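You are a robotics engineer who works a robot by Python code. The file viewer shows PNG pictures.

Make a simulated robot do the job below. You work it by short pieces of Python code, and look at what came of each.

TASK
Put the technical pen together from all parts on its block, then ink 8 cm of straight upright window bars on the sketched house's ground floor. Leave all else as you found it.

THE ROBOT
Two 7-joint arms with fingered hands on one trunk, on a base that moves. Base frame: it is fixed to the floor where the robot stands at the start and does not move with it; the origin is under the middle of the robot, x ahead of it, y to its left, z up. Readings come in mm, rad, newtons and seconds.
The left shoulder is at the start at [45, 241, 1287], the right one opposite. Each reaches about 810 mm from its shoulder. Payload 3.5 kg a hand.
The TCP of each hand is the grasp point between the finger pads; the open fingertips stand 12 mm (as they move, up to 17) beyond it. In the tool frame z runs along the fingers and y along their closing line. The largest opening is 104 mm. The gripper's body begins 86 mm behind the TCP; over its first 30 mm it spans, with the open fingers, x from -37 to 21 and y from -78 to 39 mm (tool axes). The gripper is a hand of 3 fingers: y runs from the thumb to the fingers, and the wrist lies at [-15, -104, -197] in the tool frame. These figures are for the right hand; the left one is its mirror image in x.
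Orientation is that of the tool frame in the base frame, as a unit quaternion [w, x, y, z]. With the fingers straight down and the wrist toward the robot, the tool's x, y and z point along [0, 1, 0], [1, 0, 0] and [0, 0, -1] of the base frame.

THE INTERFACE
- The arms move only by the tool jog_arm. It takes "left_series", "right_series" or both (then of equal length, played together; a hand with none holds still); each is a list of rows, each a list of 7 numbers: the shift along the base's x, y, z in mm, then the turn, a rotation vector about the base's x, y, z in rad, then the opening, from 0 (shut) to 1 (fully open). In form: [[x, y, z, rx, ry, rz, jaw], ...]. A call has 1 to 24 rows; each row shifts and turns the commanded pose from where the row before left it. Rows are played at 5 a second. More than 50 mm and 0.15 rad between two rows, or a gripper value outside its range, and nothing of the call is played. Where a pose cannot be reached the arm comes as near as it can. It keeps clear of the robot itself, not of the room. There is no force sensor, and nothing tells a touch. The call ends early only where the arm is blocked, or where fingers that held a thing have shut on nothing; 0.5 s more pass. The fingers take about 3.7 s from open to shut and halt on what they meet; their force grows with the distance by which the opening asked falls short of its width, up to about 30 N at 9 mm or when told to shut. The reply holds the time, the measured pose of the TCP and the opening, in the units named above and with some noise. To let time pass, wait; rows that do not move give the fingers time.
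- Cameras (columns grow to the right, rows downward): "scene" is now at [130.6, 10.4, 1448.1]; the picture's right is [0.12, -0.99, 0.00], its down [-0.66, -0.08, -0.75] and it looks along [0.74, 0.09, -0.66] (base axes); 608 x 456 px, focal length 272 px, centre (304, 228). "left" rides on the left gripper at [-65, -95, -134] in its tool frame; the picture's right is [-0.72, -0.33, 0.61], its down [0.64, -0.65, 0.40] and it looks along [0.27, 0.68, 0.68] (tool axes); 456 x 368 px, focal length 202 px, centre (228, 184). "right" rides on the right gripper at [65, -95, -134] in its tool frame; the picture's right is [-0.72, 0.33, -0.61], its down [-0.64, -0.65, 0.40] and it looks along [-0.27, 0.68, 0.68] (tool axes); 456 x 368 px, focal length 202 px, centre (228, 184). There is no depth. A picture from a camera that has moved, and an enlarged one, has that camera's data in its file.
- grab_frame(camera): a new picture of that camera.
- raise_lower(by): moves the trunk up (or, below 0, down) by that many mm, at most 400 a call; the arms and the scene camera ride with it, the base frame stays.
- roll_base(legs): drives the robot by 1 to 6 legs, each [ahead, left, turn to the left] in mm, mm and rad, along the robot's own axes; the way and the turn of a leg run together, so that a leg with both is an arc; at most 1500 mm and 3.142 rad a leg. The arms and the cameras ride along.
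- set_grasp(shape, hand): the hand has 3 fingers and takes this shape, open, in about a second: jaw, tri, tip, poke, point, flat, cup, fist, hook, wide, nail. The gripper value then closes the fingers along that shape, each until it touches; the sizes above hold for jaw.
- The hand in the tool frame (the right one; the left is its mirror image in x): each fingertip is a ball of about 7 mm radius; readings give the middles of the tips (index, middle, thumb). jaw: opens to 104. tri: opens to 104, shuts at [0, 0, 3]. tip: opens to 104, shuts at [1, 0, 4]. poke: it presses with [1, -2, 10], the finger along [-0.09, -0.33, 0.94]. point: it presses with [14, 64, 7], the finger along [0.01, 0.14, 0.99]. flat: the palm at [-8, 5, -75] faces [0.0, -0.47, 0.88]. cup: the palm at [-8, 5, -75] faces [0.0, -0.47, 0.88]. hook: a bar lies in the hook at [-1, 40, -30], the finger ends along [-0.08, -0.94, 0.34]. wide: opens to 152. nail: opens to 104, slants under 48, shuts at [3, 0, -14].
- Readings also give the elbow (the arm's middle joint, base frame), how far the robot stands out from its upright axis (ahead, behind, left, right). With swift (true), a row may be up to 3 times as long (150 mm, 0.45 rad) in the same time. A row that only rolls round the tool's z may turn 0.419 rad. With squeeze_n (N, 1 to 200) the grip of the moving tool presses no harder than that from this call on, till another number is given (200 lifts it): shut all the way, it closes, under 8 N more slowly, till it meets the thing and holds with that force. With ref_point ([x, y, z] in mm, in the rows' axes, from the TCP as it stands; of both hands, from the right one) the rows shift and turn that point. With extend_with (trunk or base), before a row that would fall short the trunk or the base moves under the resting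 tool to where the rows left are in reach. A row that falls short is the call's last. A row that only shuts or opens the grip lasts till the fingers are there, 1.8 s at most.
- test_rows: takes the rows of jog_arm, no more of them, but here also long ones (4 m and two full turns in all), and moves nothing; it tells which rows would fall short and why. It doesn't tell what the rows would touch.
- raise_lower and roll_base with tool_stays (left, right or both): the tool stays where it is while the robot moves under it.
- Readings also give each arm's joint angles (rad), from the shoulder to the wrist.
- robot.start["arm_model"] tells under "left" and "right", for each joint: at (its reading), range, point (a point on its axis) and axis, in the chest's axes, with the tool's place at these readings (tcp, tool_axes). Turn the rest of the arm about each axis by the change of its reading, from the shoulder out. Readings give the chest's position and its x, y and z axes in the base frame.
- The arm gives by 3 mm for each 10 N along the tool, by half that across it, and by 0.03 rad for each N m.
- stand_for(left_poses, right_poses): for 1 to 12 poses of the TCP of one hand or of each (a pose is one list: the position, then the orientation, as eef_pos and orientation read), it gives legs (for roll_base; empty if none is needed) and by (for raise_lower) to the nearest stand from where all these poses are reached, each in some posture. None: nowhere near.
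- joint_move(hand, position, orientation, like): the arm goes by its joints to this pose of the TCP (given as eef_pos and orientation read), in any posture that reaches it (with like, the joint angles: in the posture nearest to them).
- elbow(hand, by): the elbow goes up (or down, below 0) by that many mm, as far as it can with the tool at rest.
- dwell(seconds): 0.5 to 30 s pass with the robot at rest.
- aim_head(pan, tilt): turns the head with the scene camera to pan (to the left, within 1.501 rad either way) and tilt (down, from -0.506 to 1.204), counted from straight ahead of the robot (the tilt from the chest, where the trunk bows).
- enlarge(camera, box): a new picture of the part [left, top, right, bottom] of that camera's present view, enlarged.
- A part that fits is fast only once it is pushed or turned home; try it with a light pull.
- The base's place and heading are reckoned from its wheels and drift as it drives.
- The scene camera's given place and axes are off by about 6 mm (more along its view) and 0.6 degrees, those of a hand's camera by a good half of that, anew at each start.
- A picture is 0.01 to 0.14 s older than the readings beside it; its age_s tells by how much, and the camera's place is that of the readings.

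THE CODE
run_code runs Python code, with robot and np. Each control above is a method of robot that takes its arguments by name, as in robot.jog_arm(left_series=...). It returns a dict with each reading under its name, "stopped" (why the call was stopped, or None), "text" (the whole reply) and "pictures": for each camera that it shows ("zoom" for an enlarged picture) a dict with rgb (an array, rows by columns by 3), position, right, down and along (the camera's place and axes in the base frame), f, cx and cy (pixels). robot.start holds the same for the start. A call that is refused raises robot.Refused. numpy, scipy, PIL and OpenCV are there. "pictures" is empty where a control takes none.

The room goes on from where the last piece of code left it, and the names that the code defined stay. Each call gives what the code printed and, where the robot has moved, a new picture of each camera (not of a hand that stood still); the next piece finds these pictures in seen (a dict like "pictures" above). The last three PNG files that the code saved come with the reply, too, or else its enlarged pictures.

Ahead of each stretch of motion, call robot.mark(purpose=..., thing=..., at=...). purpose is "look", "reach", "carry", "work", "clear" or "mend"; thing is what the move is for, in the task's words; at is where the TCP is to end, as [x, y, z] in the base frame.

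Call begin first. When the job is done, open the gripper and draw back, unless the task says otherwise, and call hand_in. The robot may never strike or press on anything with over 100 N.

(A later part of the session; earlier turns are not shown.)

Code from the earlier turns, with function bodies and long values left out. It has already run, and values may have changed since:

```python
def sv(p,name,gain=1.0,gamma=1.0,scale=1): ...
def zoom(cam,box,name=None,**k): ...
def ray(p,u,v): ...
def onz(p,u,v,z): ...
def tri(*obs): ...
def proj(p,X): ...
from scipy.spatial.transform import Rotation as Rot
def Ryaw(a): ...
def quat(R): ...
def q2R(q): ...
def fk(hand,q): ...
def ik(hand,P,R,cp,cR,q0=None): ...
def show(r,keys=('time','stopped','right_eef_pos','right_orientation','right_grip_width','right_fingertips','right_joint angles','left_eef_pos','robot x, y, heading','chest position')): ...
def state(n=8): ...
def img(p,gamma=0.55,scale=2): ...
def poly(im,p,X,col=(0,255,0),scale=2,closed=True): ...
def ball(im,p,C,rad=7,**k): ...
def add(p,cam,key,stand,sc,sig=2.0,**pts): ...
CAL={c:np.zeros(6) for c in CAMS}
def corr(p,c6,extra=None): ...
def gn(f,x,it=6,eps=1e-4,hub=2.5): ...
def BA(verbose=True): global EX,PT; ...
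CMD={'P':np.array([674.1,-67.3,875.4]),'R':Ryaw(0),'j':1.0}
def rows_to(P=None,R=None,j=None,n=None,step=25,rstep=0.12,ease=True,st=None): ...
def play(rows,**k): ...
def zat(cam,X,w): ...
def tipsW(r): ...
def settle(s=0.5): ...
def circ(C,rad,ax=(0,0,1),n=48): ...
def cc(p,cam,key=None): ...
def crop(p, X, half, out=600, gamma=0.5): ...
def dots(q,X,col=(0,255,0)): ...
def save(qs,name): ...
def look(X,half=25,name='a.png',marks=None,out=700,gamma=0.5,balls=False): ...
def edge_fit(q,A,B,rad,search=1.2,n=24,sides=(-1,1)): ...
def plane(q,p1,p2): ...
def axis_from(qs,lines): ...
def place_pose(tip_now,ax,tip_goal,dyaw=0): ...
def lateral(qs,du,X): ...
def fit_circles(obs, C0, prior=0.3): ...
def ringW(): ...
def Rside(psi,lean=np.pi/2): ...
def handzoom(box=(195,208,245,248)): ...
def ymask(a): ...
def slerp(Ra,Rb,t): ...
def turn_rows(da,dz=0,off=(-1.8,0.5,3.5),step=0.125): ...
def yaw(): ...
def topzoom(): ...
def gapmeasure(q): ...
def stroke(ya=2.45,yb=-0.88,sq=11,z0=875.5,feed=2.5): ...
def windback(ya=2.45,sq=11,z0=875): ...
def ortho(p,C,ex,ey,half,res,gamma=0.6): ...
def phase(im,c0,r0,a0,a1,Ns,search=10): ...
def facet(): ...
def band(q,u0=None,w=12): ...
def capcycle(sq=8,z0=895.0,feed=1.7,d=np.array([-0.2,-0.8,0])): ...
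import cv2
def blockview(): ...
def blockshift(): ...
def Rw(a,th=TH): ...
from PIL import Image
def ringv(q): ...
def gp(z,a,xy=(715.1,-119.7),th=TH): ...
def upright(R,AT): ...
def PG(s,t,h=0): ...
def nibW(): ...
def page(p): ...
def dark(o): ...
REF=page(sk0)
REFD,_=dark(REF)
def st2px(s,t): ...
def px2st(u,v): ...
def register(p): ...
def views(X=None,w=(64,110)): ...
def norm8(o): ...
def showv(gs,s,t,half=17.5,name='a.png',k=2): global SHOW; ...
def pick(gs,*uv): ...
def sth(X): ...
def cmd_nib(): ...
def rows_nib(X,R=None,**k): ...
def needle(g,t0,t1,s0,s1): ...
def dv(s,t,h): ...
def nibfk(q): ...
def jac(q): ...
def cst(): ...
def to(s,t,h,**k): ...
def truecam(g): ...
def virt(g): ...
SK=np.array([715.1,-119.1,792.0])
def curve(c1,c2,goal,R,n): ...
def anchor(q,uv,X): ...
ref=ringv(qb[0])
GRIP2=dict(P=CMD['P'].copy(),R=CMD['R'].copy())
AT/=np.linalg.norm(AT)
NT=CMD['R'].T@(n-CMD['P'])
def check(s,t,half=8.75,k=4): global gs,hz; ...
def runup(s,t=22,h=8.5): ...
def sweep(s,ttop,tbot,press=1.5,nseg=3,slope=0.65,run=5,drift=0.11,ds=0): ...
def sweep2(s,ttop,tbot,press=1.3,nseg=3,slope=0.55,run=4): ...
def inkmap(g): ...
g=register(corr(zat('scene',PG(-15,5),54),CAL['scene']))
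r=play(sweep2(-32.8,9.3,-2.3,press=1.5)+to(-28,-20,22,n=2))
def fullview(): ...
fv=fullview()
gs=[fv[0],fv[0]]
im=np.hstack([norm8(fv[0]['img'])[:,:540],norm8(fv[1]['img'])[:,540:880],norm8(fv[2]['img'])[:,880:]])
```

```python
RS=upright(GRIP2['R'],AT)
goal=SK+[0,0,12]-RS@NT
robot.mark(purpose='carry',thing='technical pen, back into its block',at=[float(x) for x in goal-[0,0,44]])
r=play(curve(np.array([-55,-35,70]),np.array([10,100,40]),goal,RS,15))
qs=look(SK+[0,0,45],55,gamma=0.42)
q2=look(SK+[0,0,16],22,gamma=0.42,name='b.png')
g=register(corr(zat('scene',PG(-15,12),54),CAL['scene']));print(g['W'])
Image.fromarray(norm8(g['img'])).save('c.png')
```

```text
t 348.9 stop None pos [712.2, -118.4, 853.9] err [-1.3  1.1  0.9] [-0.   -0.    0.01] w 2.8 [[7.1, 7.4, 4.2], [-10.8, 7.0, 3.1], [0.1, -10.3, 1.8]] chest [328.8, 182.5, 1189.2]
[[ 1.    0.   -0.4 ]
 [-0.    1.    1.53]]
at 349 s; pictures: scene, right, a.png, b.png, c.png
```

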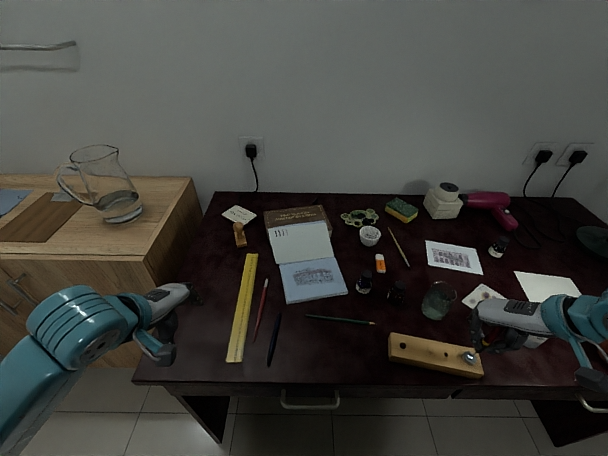

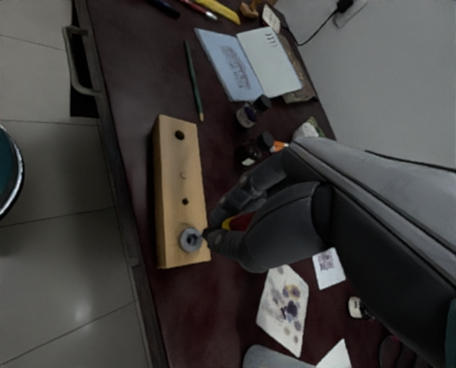

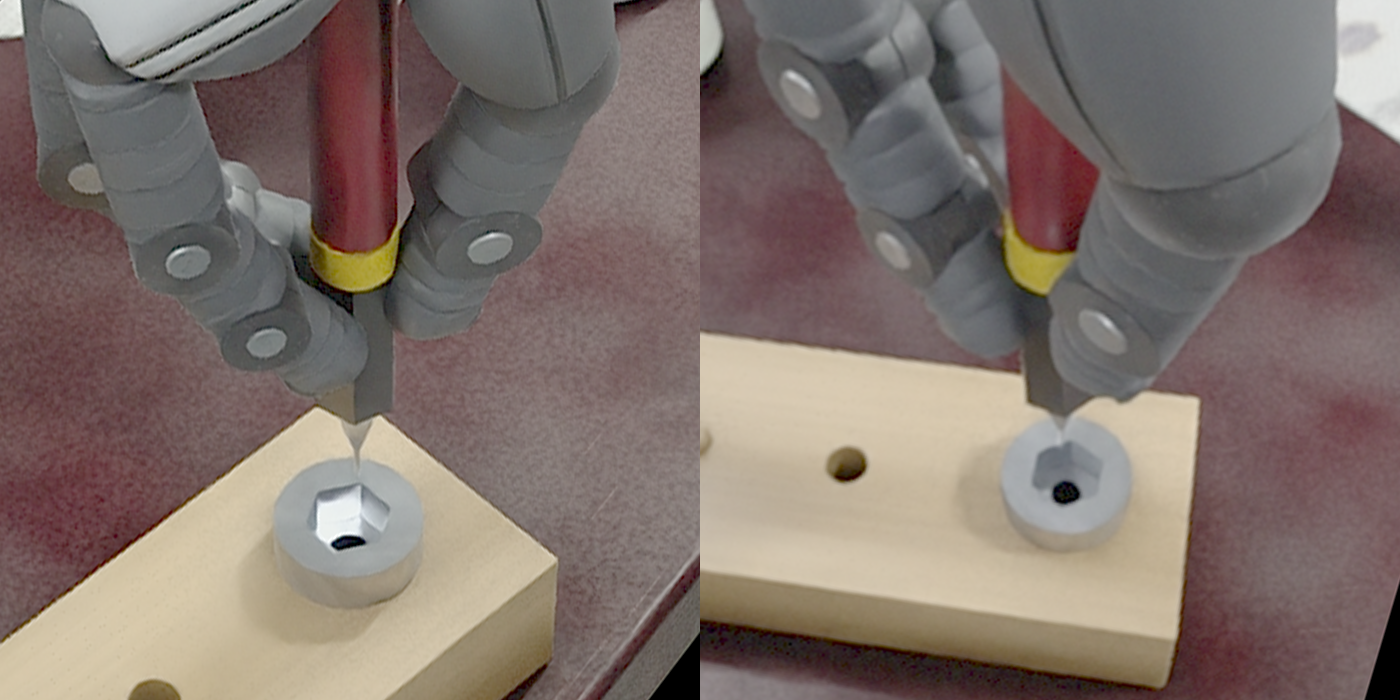

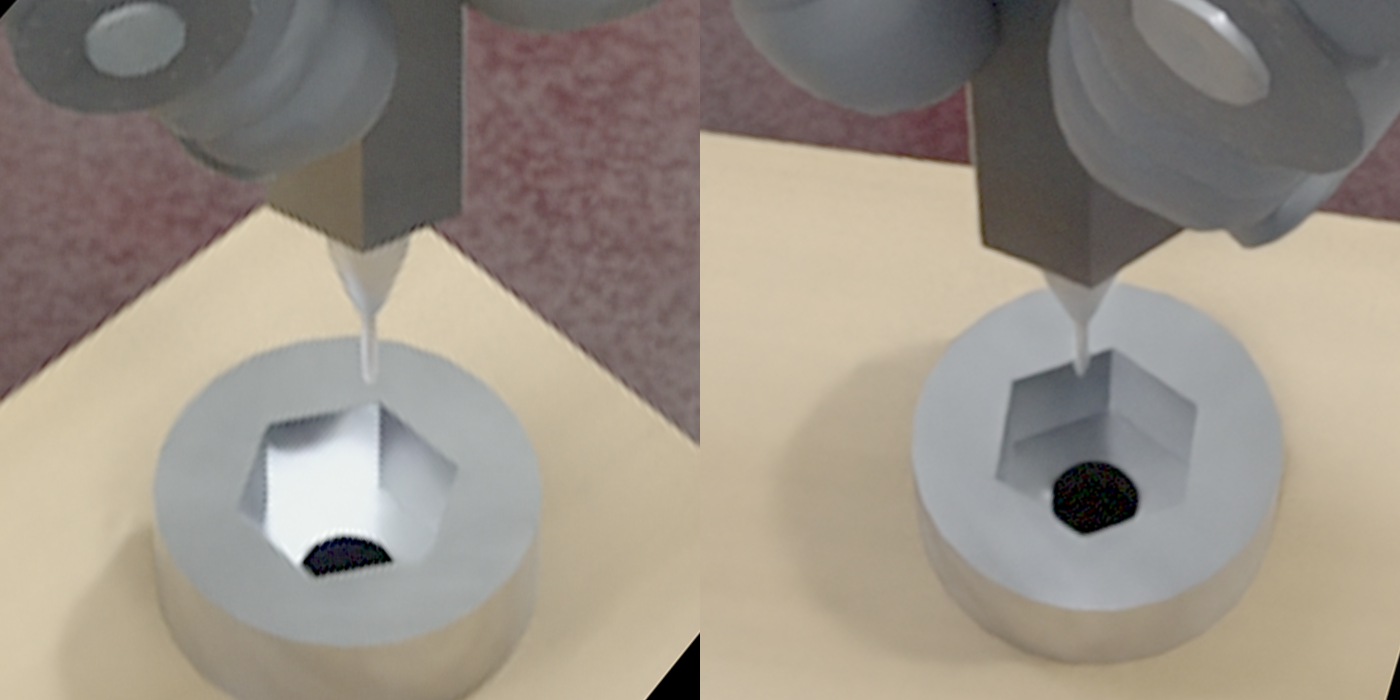

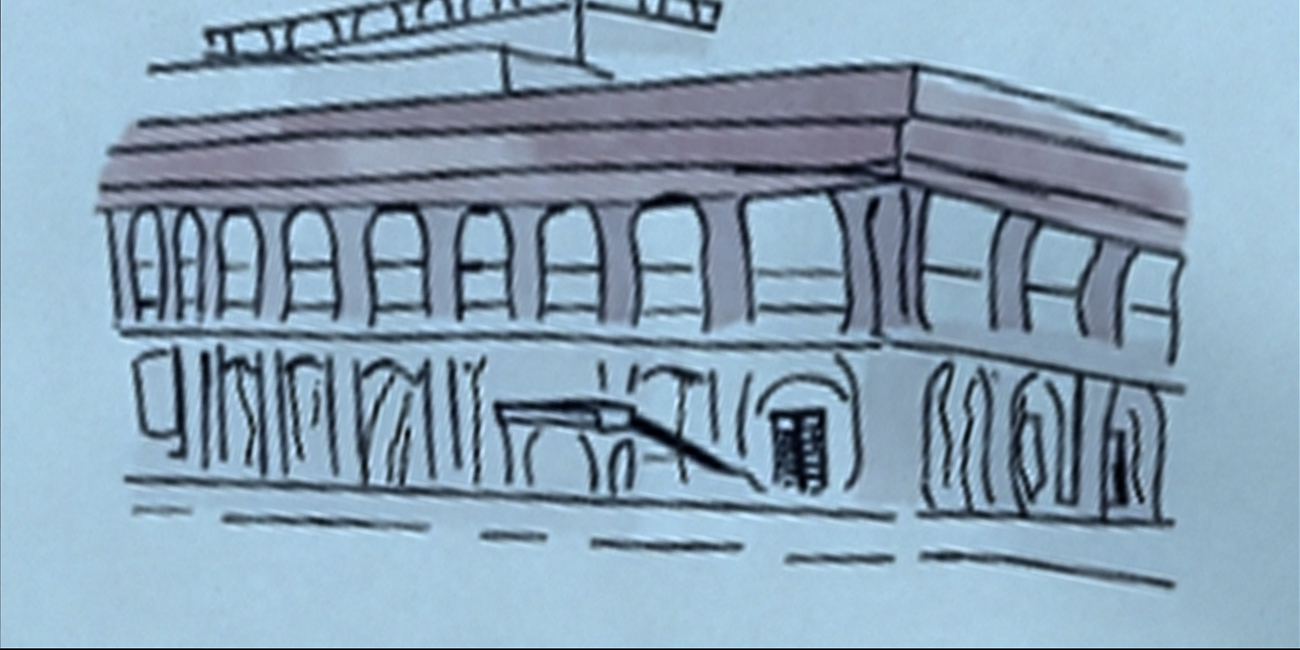

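```python
A2=[anchor(q2[0],(348,490),SK),anchor(q2[1],(397,444),SK)]
nb=tri((A2[0],369,384),(A2[1],381,378));print('nib',nb,nb[0]-SK)
A1=[anchor(qs[0],(348,517),SK),anchor(qs[1],(367,474),SK)]
ax,at=axis_from(A1,[((353.5,100),(357,476)),((352,240),(362,447))]);print(ax)
NT=CMD['R'].T@(nb[0]-CMD['P']);AT=CMD['R'].T@ax;AT/=np.linalg.norm(AT)
R2=Rot.from_rotvec([0,0,-0.267]).as_matrix()@upright(CMD['R'],AT)
r=play(rows_nib(SK+[0.3,-0.2,3],R2,n=3)+rows_nib(SK+[0.6,-0.4,-17],R2,n=3))
q2=look(SK+[0,0,6],16,gamma=0.42,name='b.png')
```

```text
nib (array([ 712.4, -118.1,  806.3]), [0.1, 0.1]) [-2.7  1.  14.3]
[-0.02  0.03  1.  ]
t 350.6 stop None pos [716.9, -120.5, 819.6] err [ 0.1  2.2 -2.1] [-0.   -0.    0.01] w 2.8 [[7.1, 7.4, 4.2], [-10.8, 7.0, 3.1], [0.8, -10.4, 2.9]] chest [328.7, 182.4, 1189.2]
at 351 s; pictures: scene, right, b.png
```

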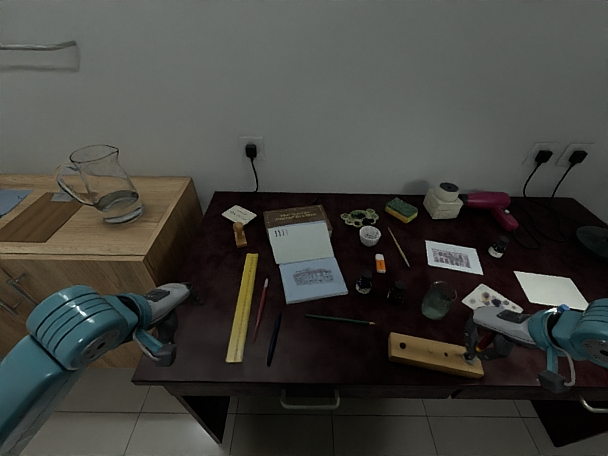

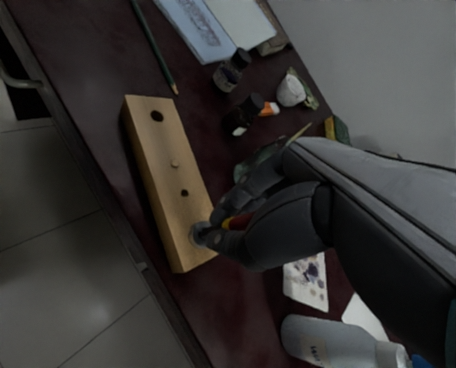

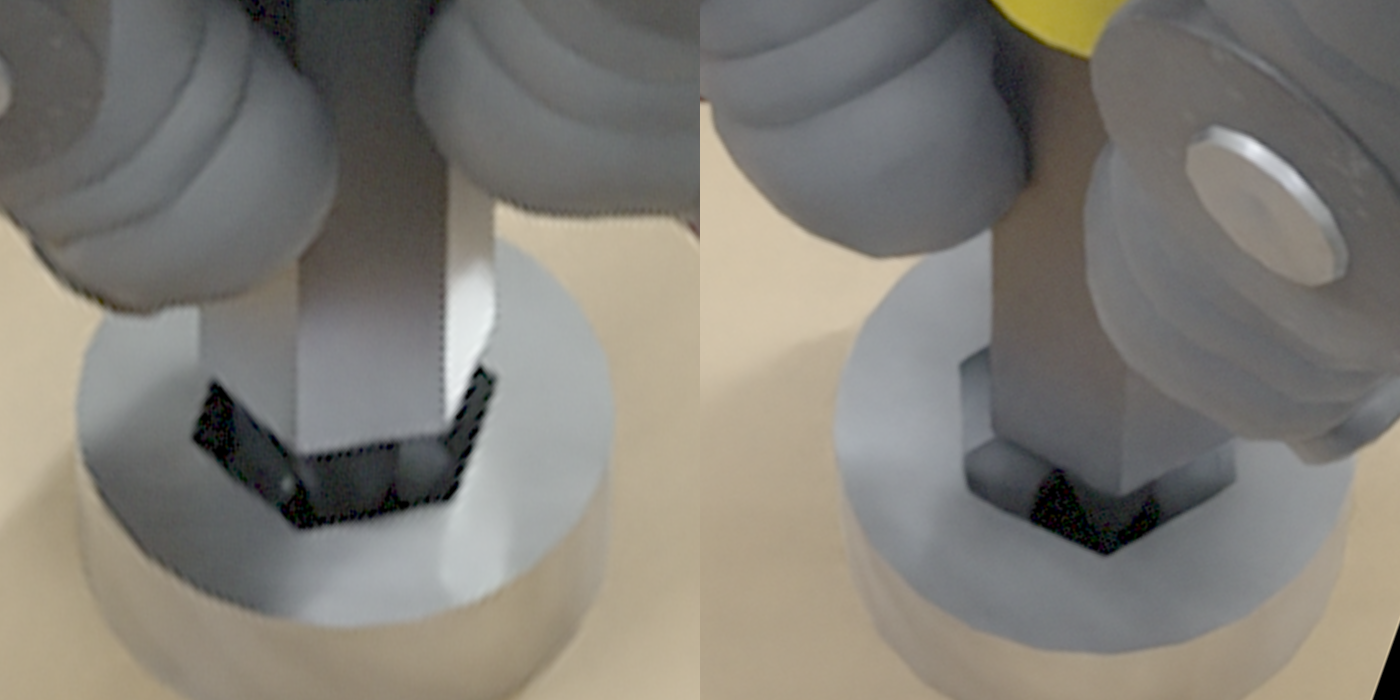

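```python
d=lateral(q2,[-1,-21],SK);print(d)
r=play(rows_nib(cmd_nib()+d+[0,0,-1],Rot.from_rotvec([0,0,0.025]).as_matrix()@CMD['R'],n=1)+rows_to(CMD['P']+[0,0,-5],n=3))
q2=look(SK+[0,0,10],22,gamma=0.42,name='b.png')
```

```text
[-0.92  1.13  0.  ]
t 351.7 stop None pos [715.9, -121.0, 814.6] err [-0.   0.6 -1.1] [-0.   -0.    0.01] w 2.8 [[7.1, 7.4, 4.2], [-10.8, 7.0, 3.1], [0.8, -10.4, 2.9]] chest [328.7, 182.4, 1189.2]
at 352 s; pictures: scene, right, b.png
```

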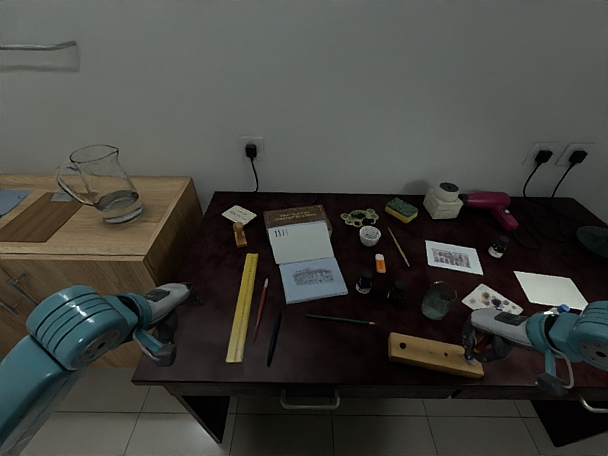

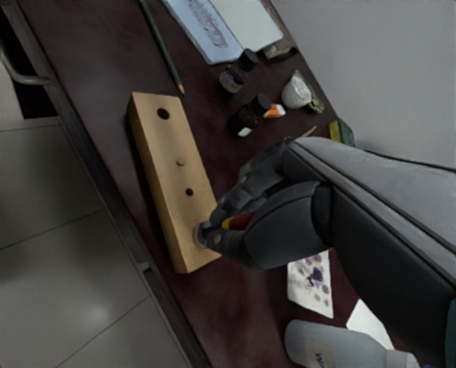

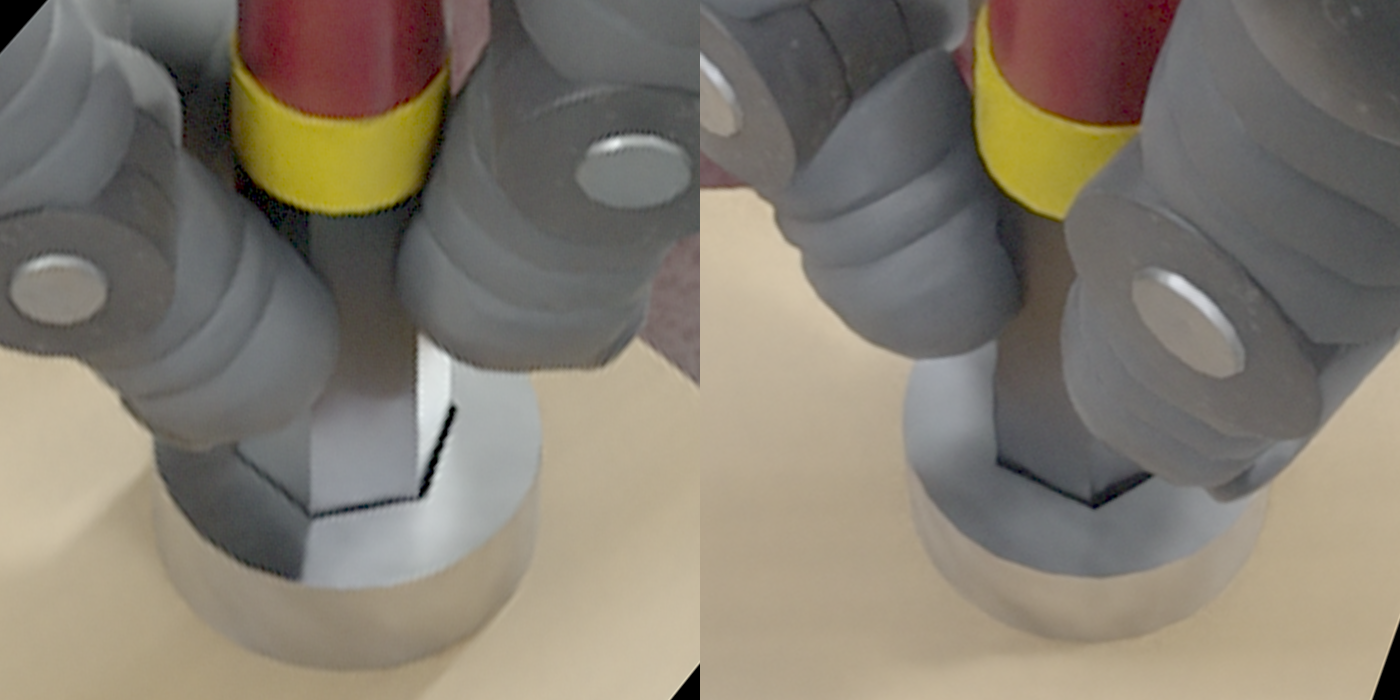

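```python
r=play(rows_to(CMD['P']+[-0.2,-0.2,-7.2],n=3))
qa=look(np.array([715.1,-119.1,803]),20,name='b.png',gamma=0.5);v=ringv(qa[0]);print(v,ref)
if abs((v[0]-v[1])-(ref[0]-ref[1]))<16 and not r['stopped']:
    end=np.array([655,-150,960.])
    robot.mark(purpose='clear',thing='technical pen, standing in its block',at=[float(x) for x in end])
    r=play(rows_to(None,None,0.06,n=1)+rows_to(j=0.24,n=1)+rows_to(CMD['P']+[0,0,10],None,0.3,n=1)+rows_to(CMD['P']+[0,0,108],None,0.55,n=5,ease=False)+rows_to(CMD['P']+[-10,-5,16],None,0.62,n=1)+rows_to(end,Ryaw(0.4),1.0,n=5),squeeze_n=200)
    blockshift()
    qs=look(SK+[0,0,50],70,gamma=0.45)
    q2=look(SK+[0,0,28],14,gamma=0.45,name='b.png');q3=look(SK+[0,0,95],14,gamma=0.45,name='b.png');save([q2[0],q3[0]],'b.png')
    p=zoom('scene',[200,170,608,420]);Image.fromarray(((p['rgb']/255)**0.6*255).astype(np.uint8)).resize((1216,745),Image.LANCZOS).save('c.png')
```

```text
t 352.8 stop None pos [715.8, -120.3, 808.3] err [ 0.1  1.5 -0.2] [-0.   -0.    0.01] w 1.7 [[7.1, 7.4, 4.2], [-10.8, 7.0, 3.1], [-0.1, -10.0, 3.1]] chest [328.5, 182.5, 1189.3]
(np.float64(279.1), np.int64(622)) (np.float64(286.2), np.int64(626))
t 356.9 stop None pos [654.0, -147.3, 959.3] err [-1.   2.7 -0.7] [-0.    0.    0.01] w 94.6 [[6.1, 57.2, 3.0], [-12.3, 58.5, 4.0], [0.0, -58.7, 0.8]] chest [328.7, 182.5, 1188.8]
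block end shift [0.25 0.  ] 0.99
at 360 s; pictures: scene, right, a.png, b.png, c.png
```

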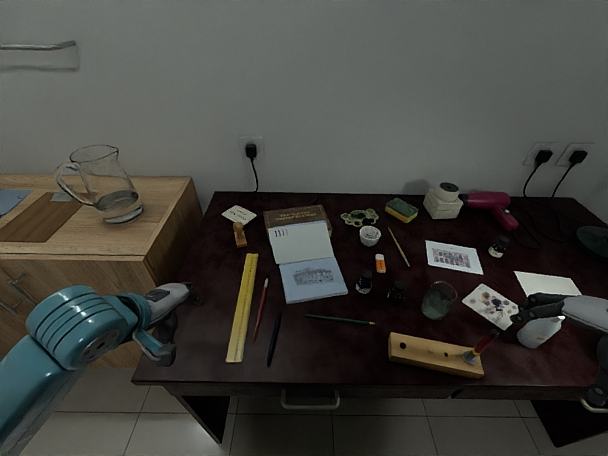

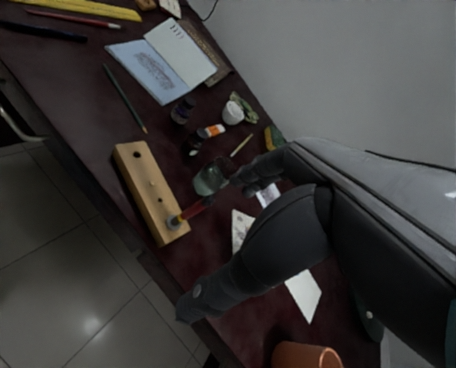

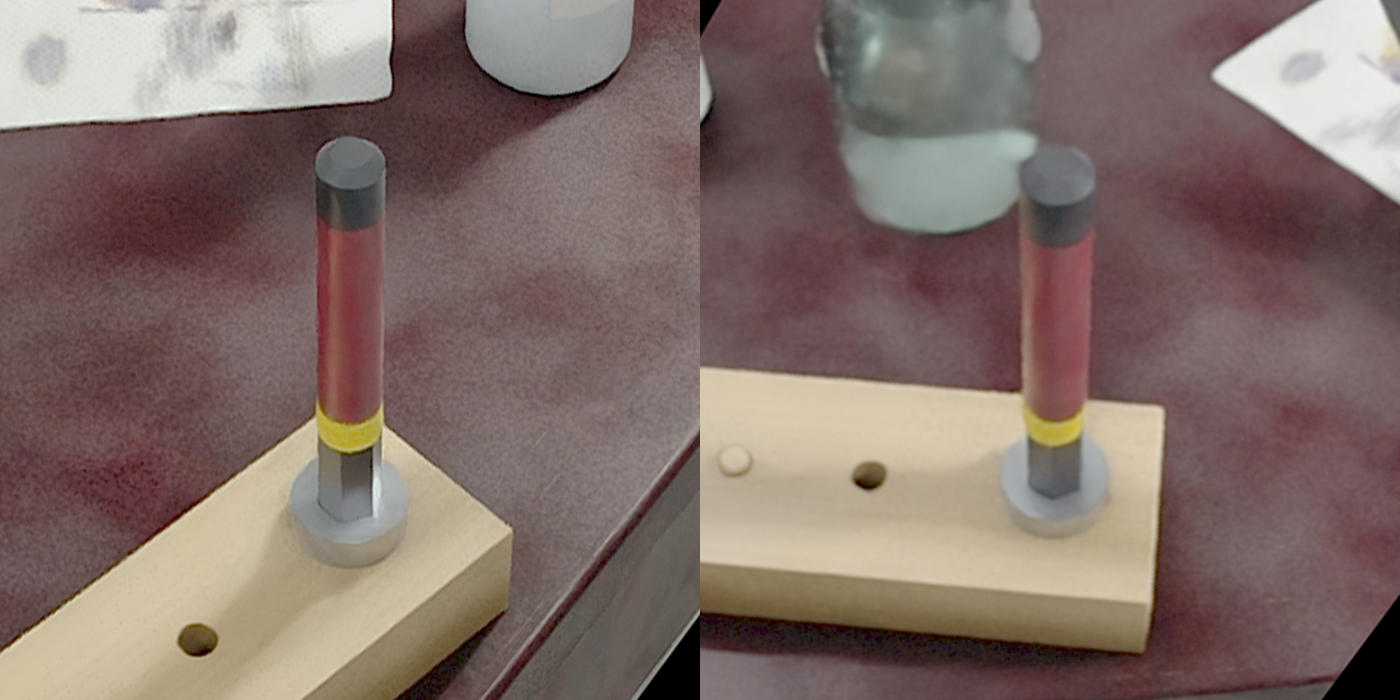

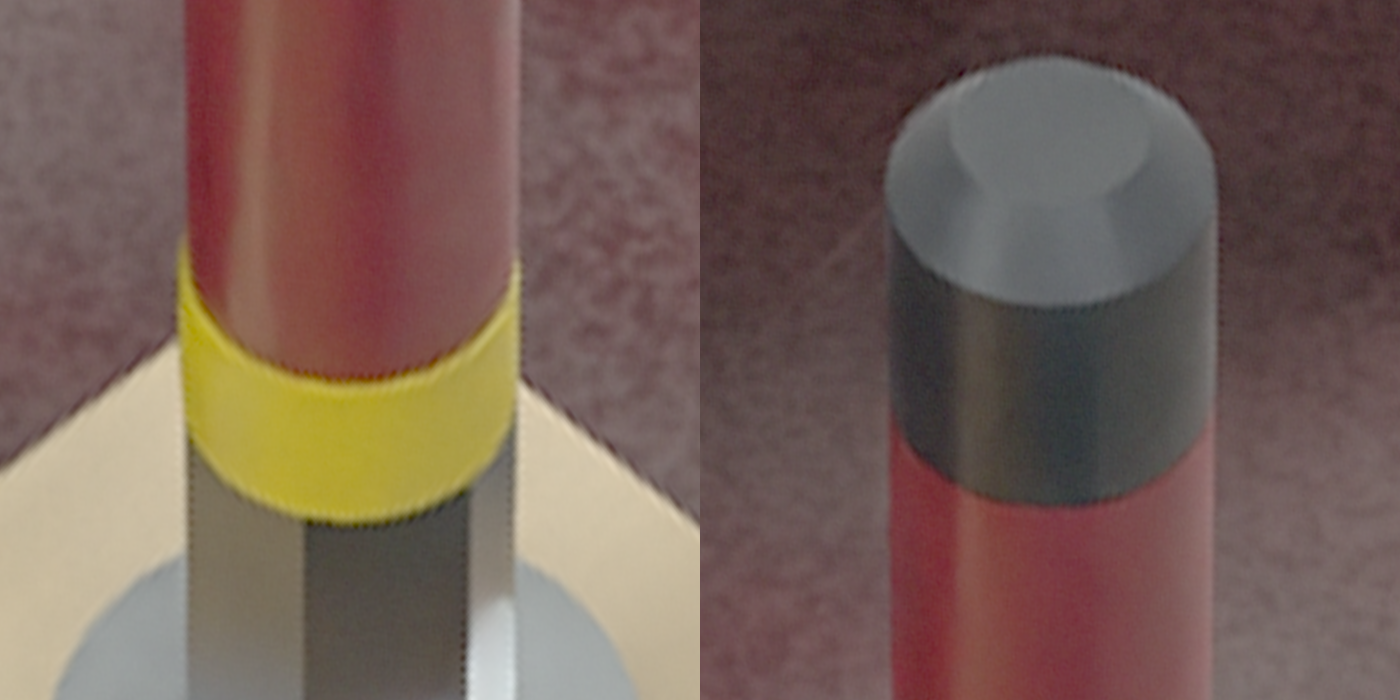

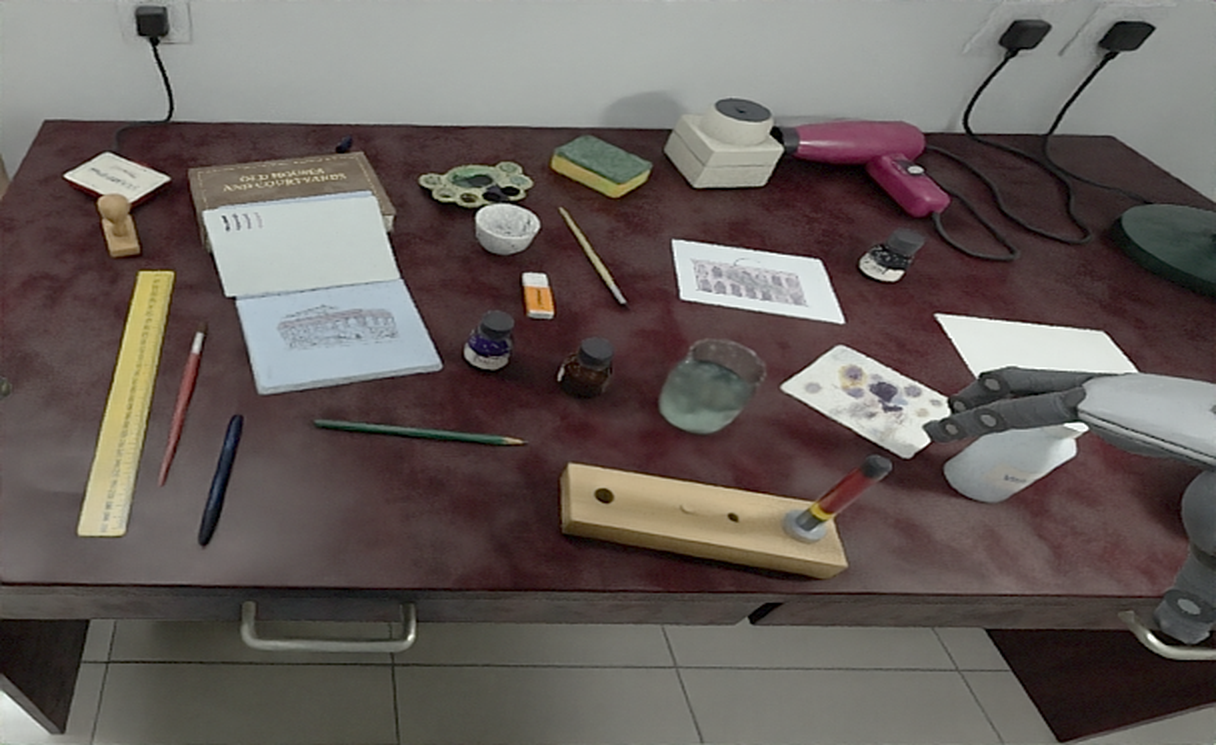

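Request:
hand_in()

```text
Handed in.
```

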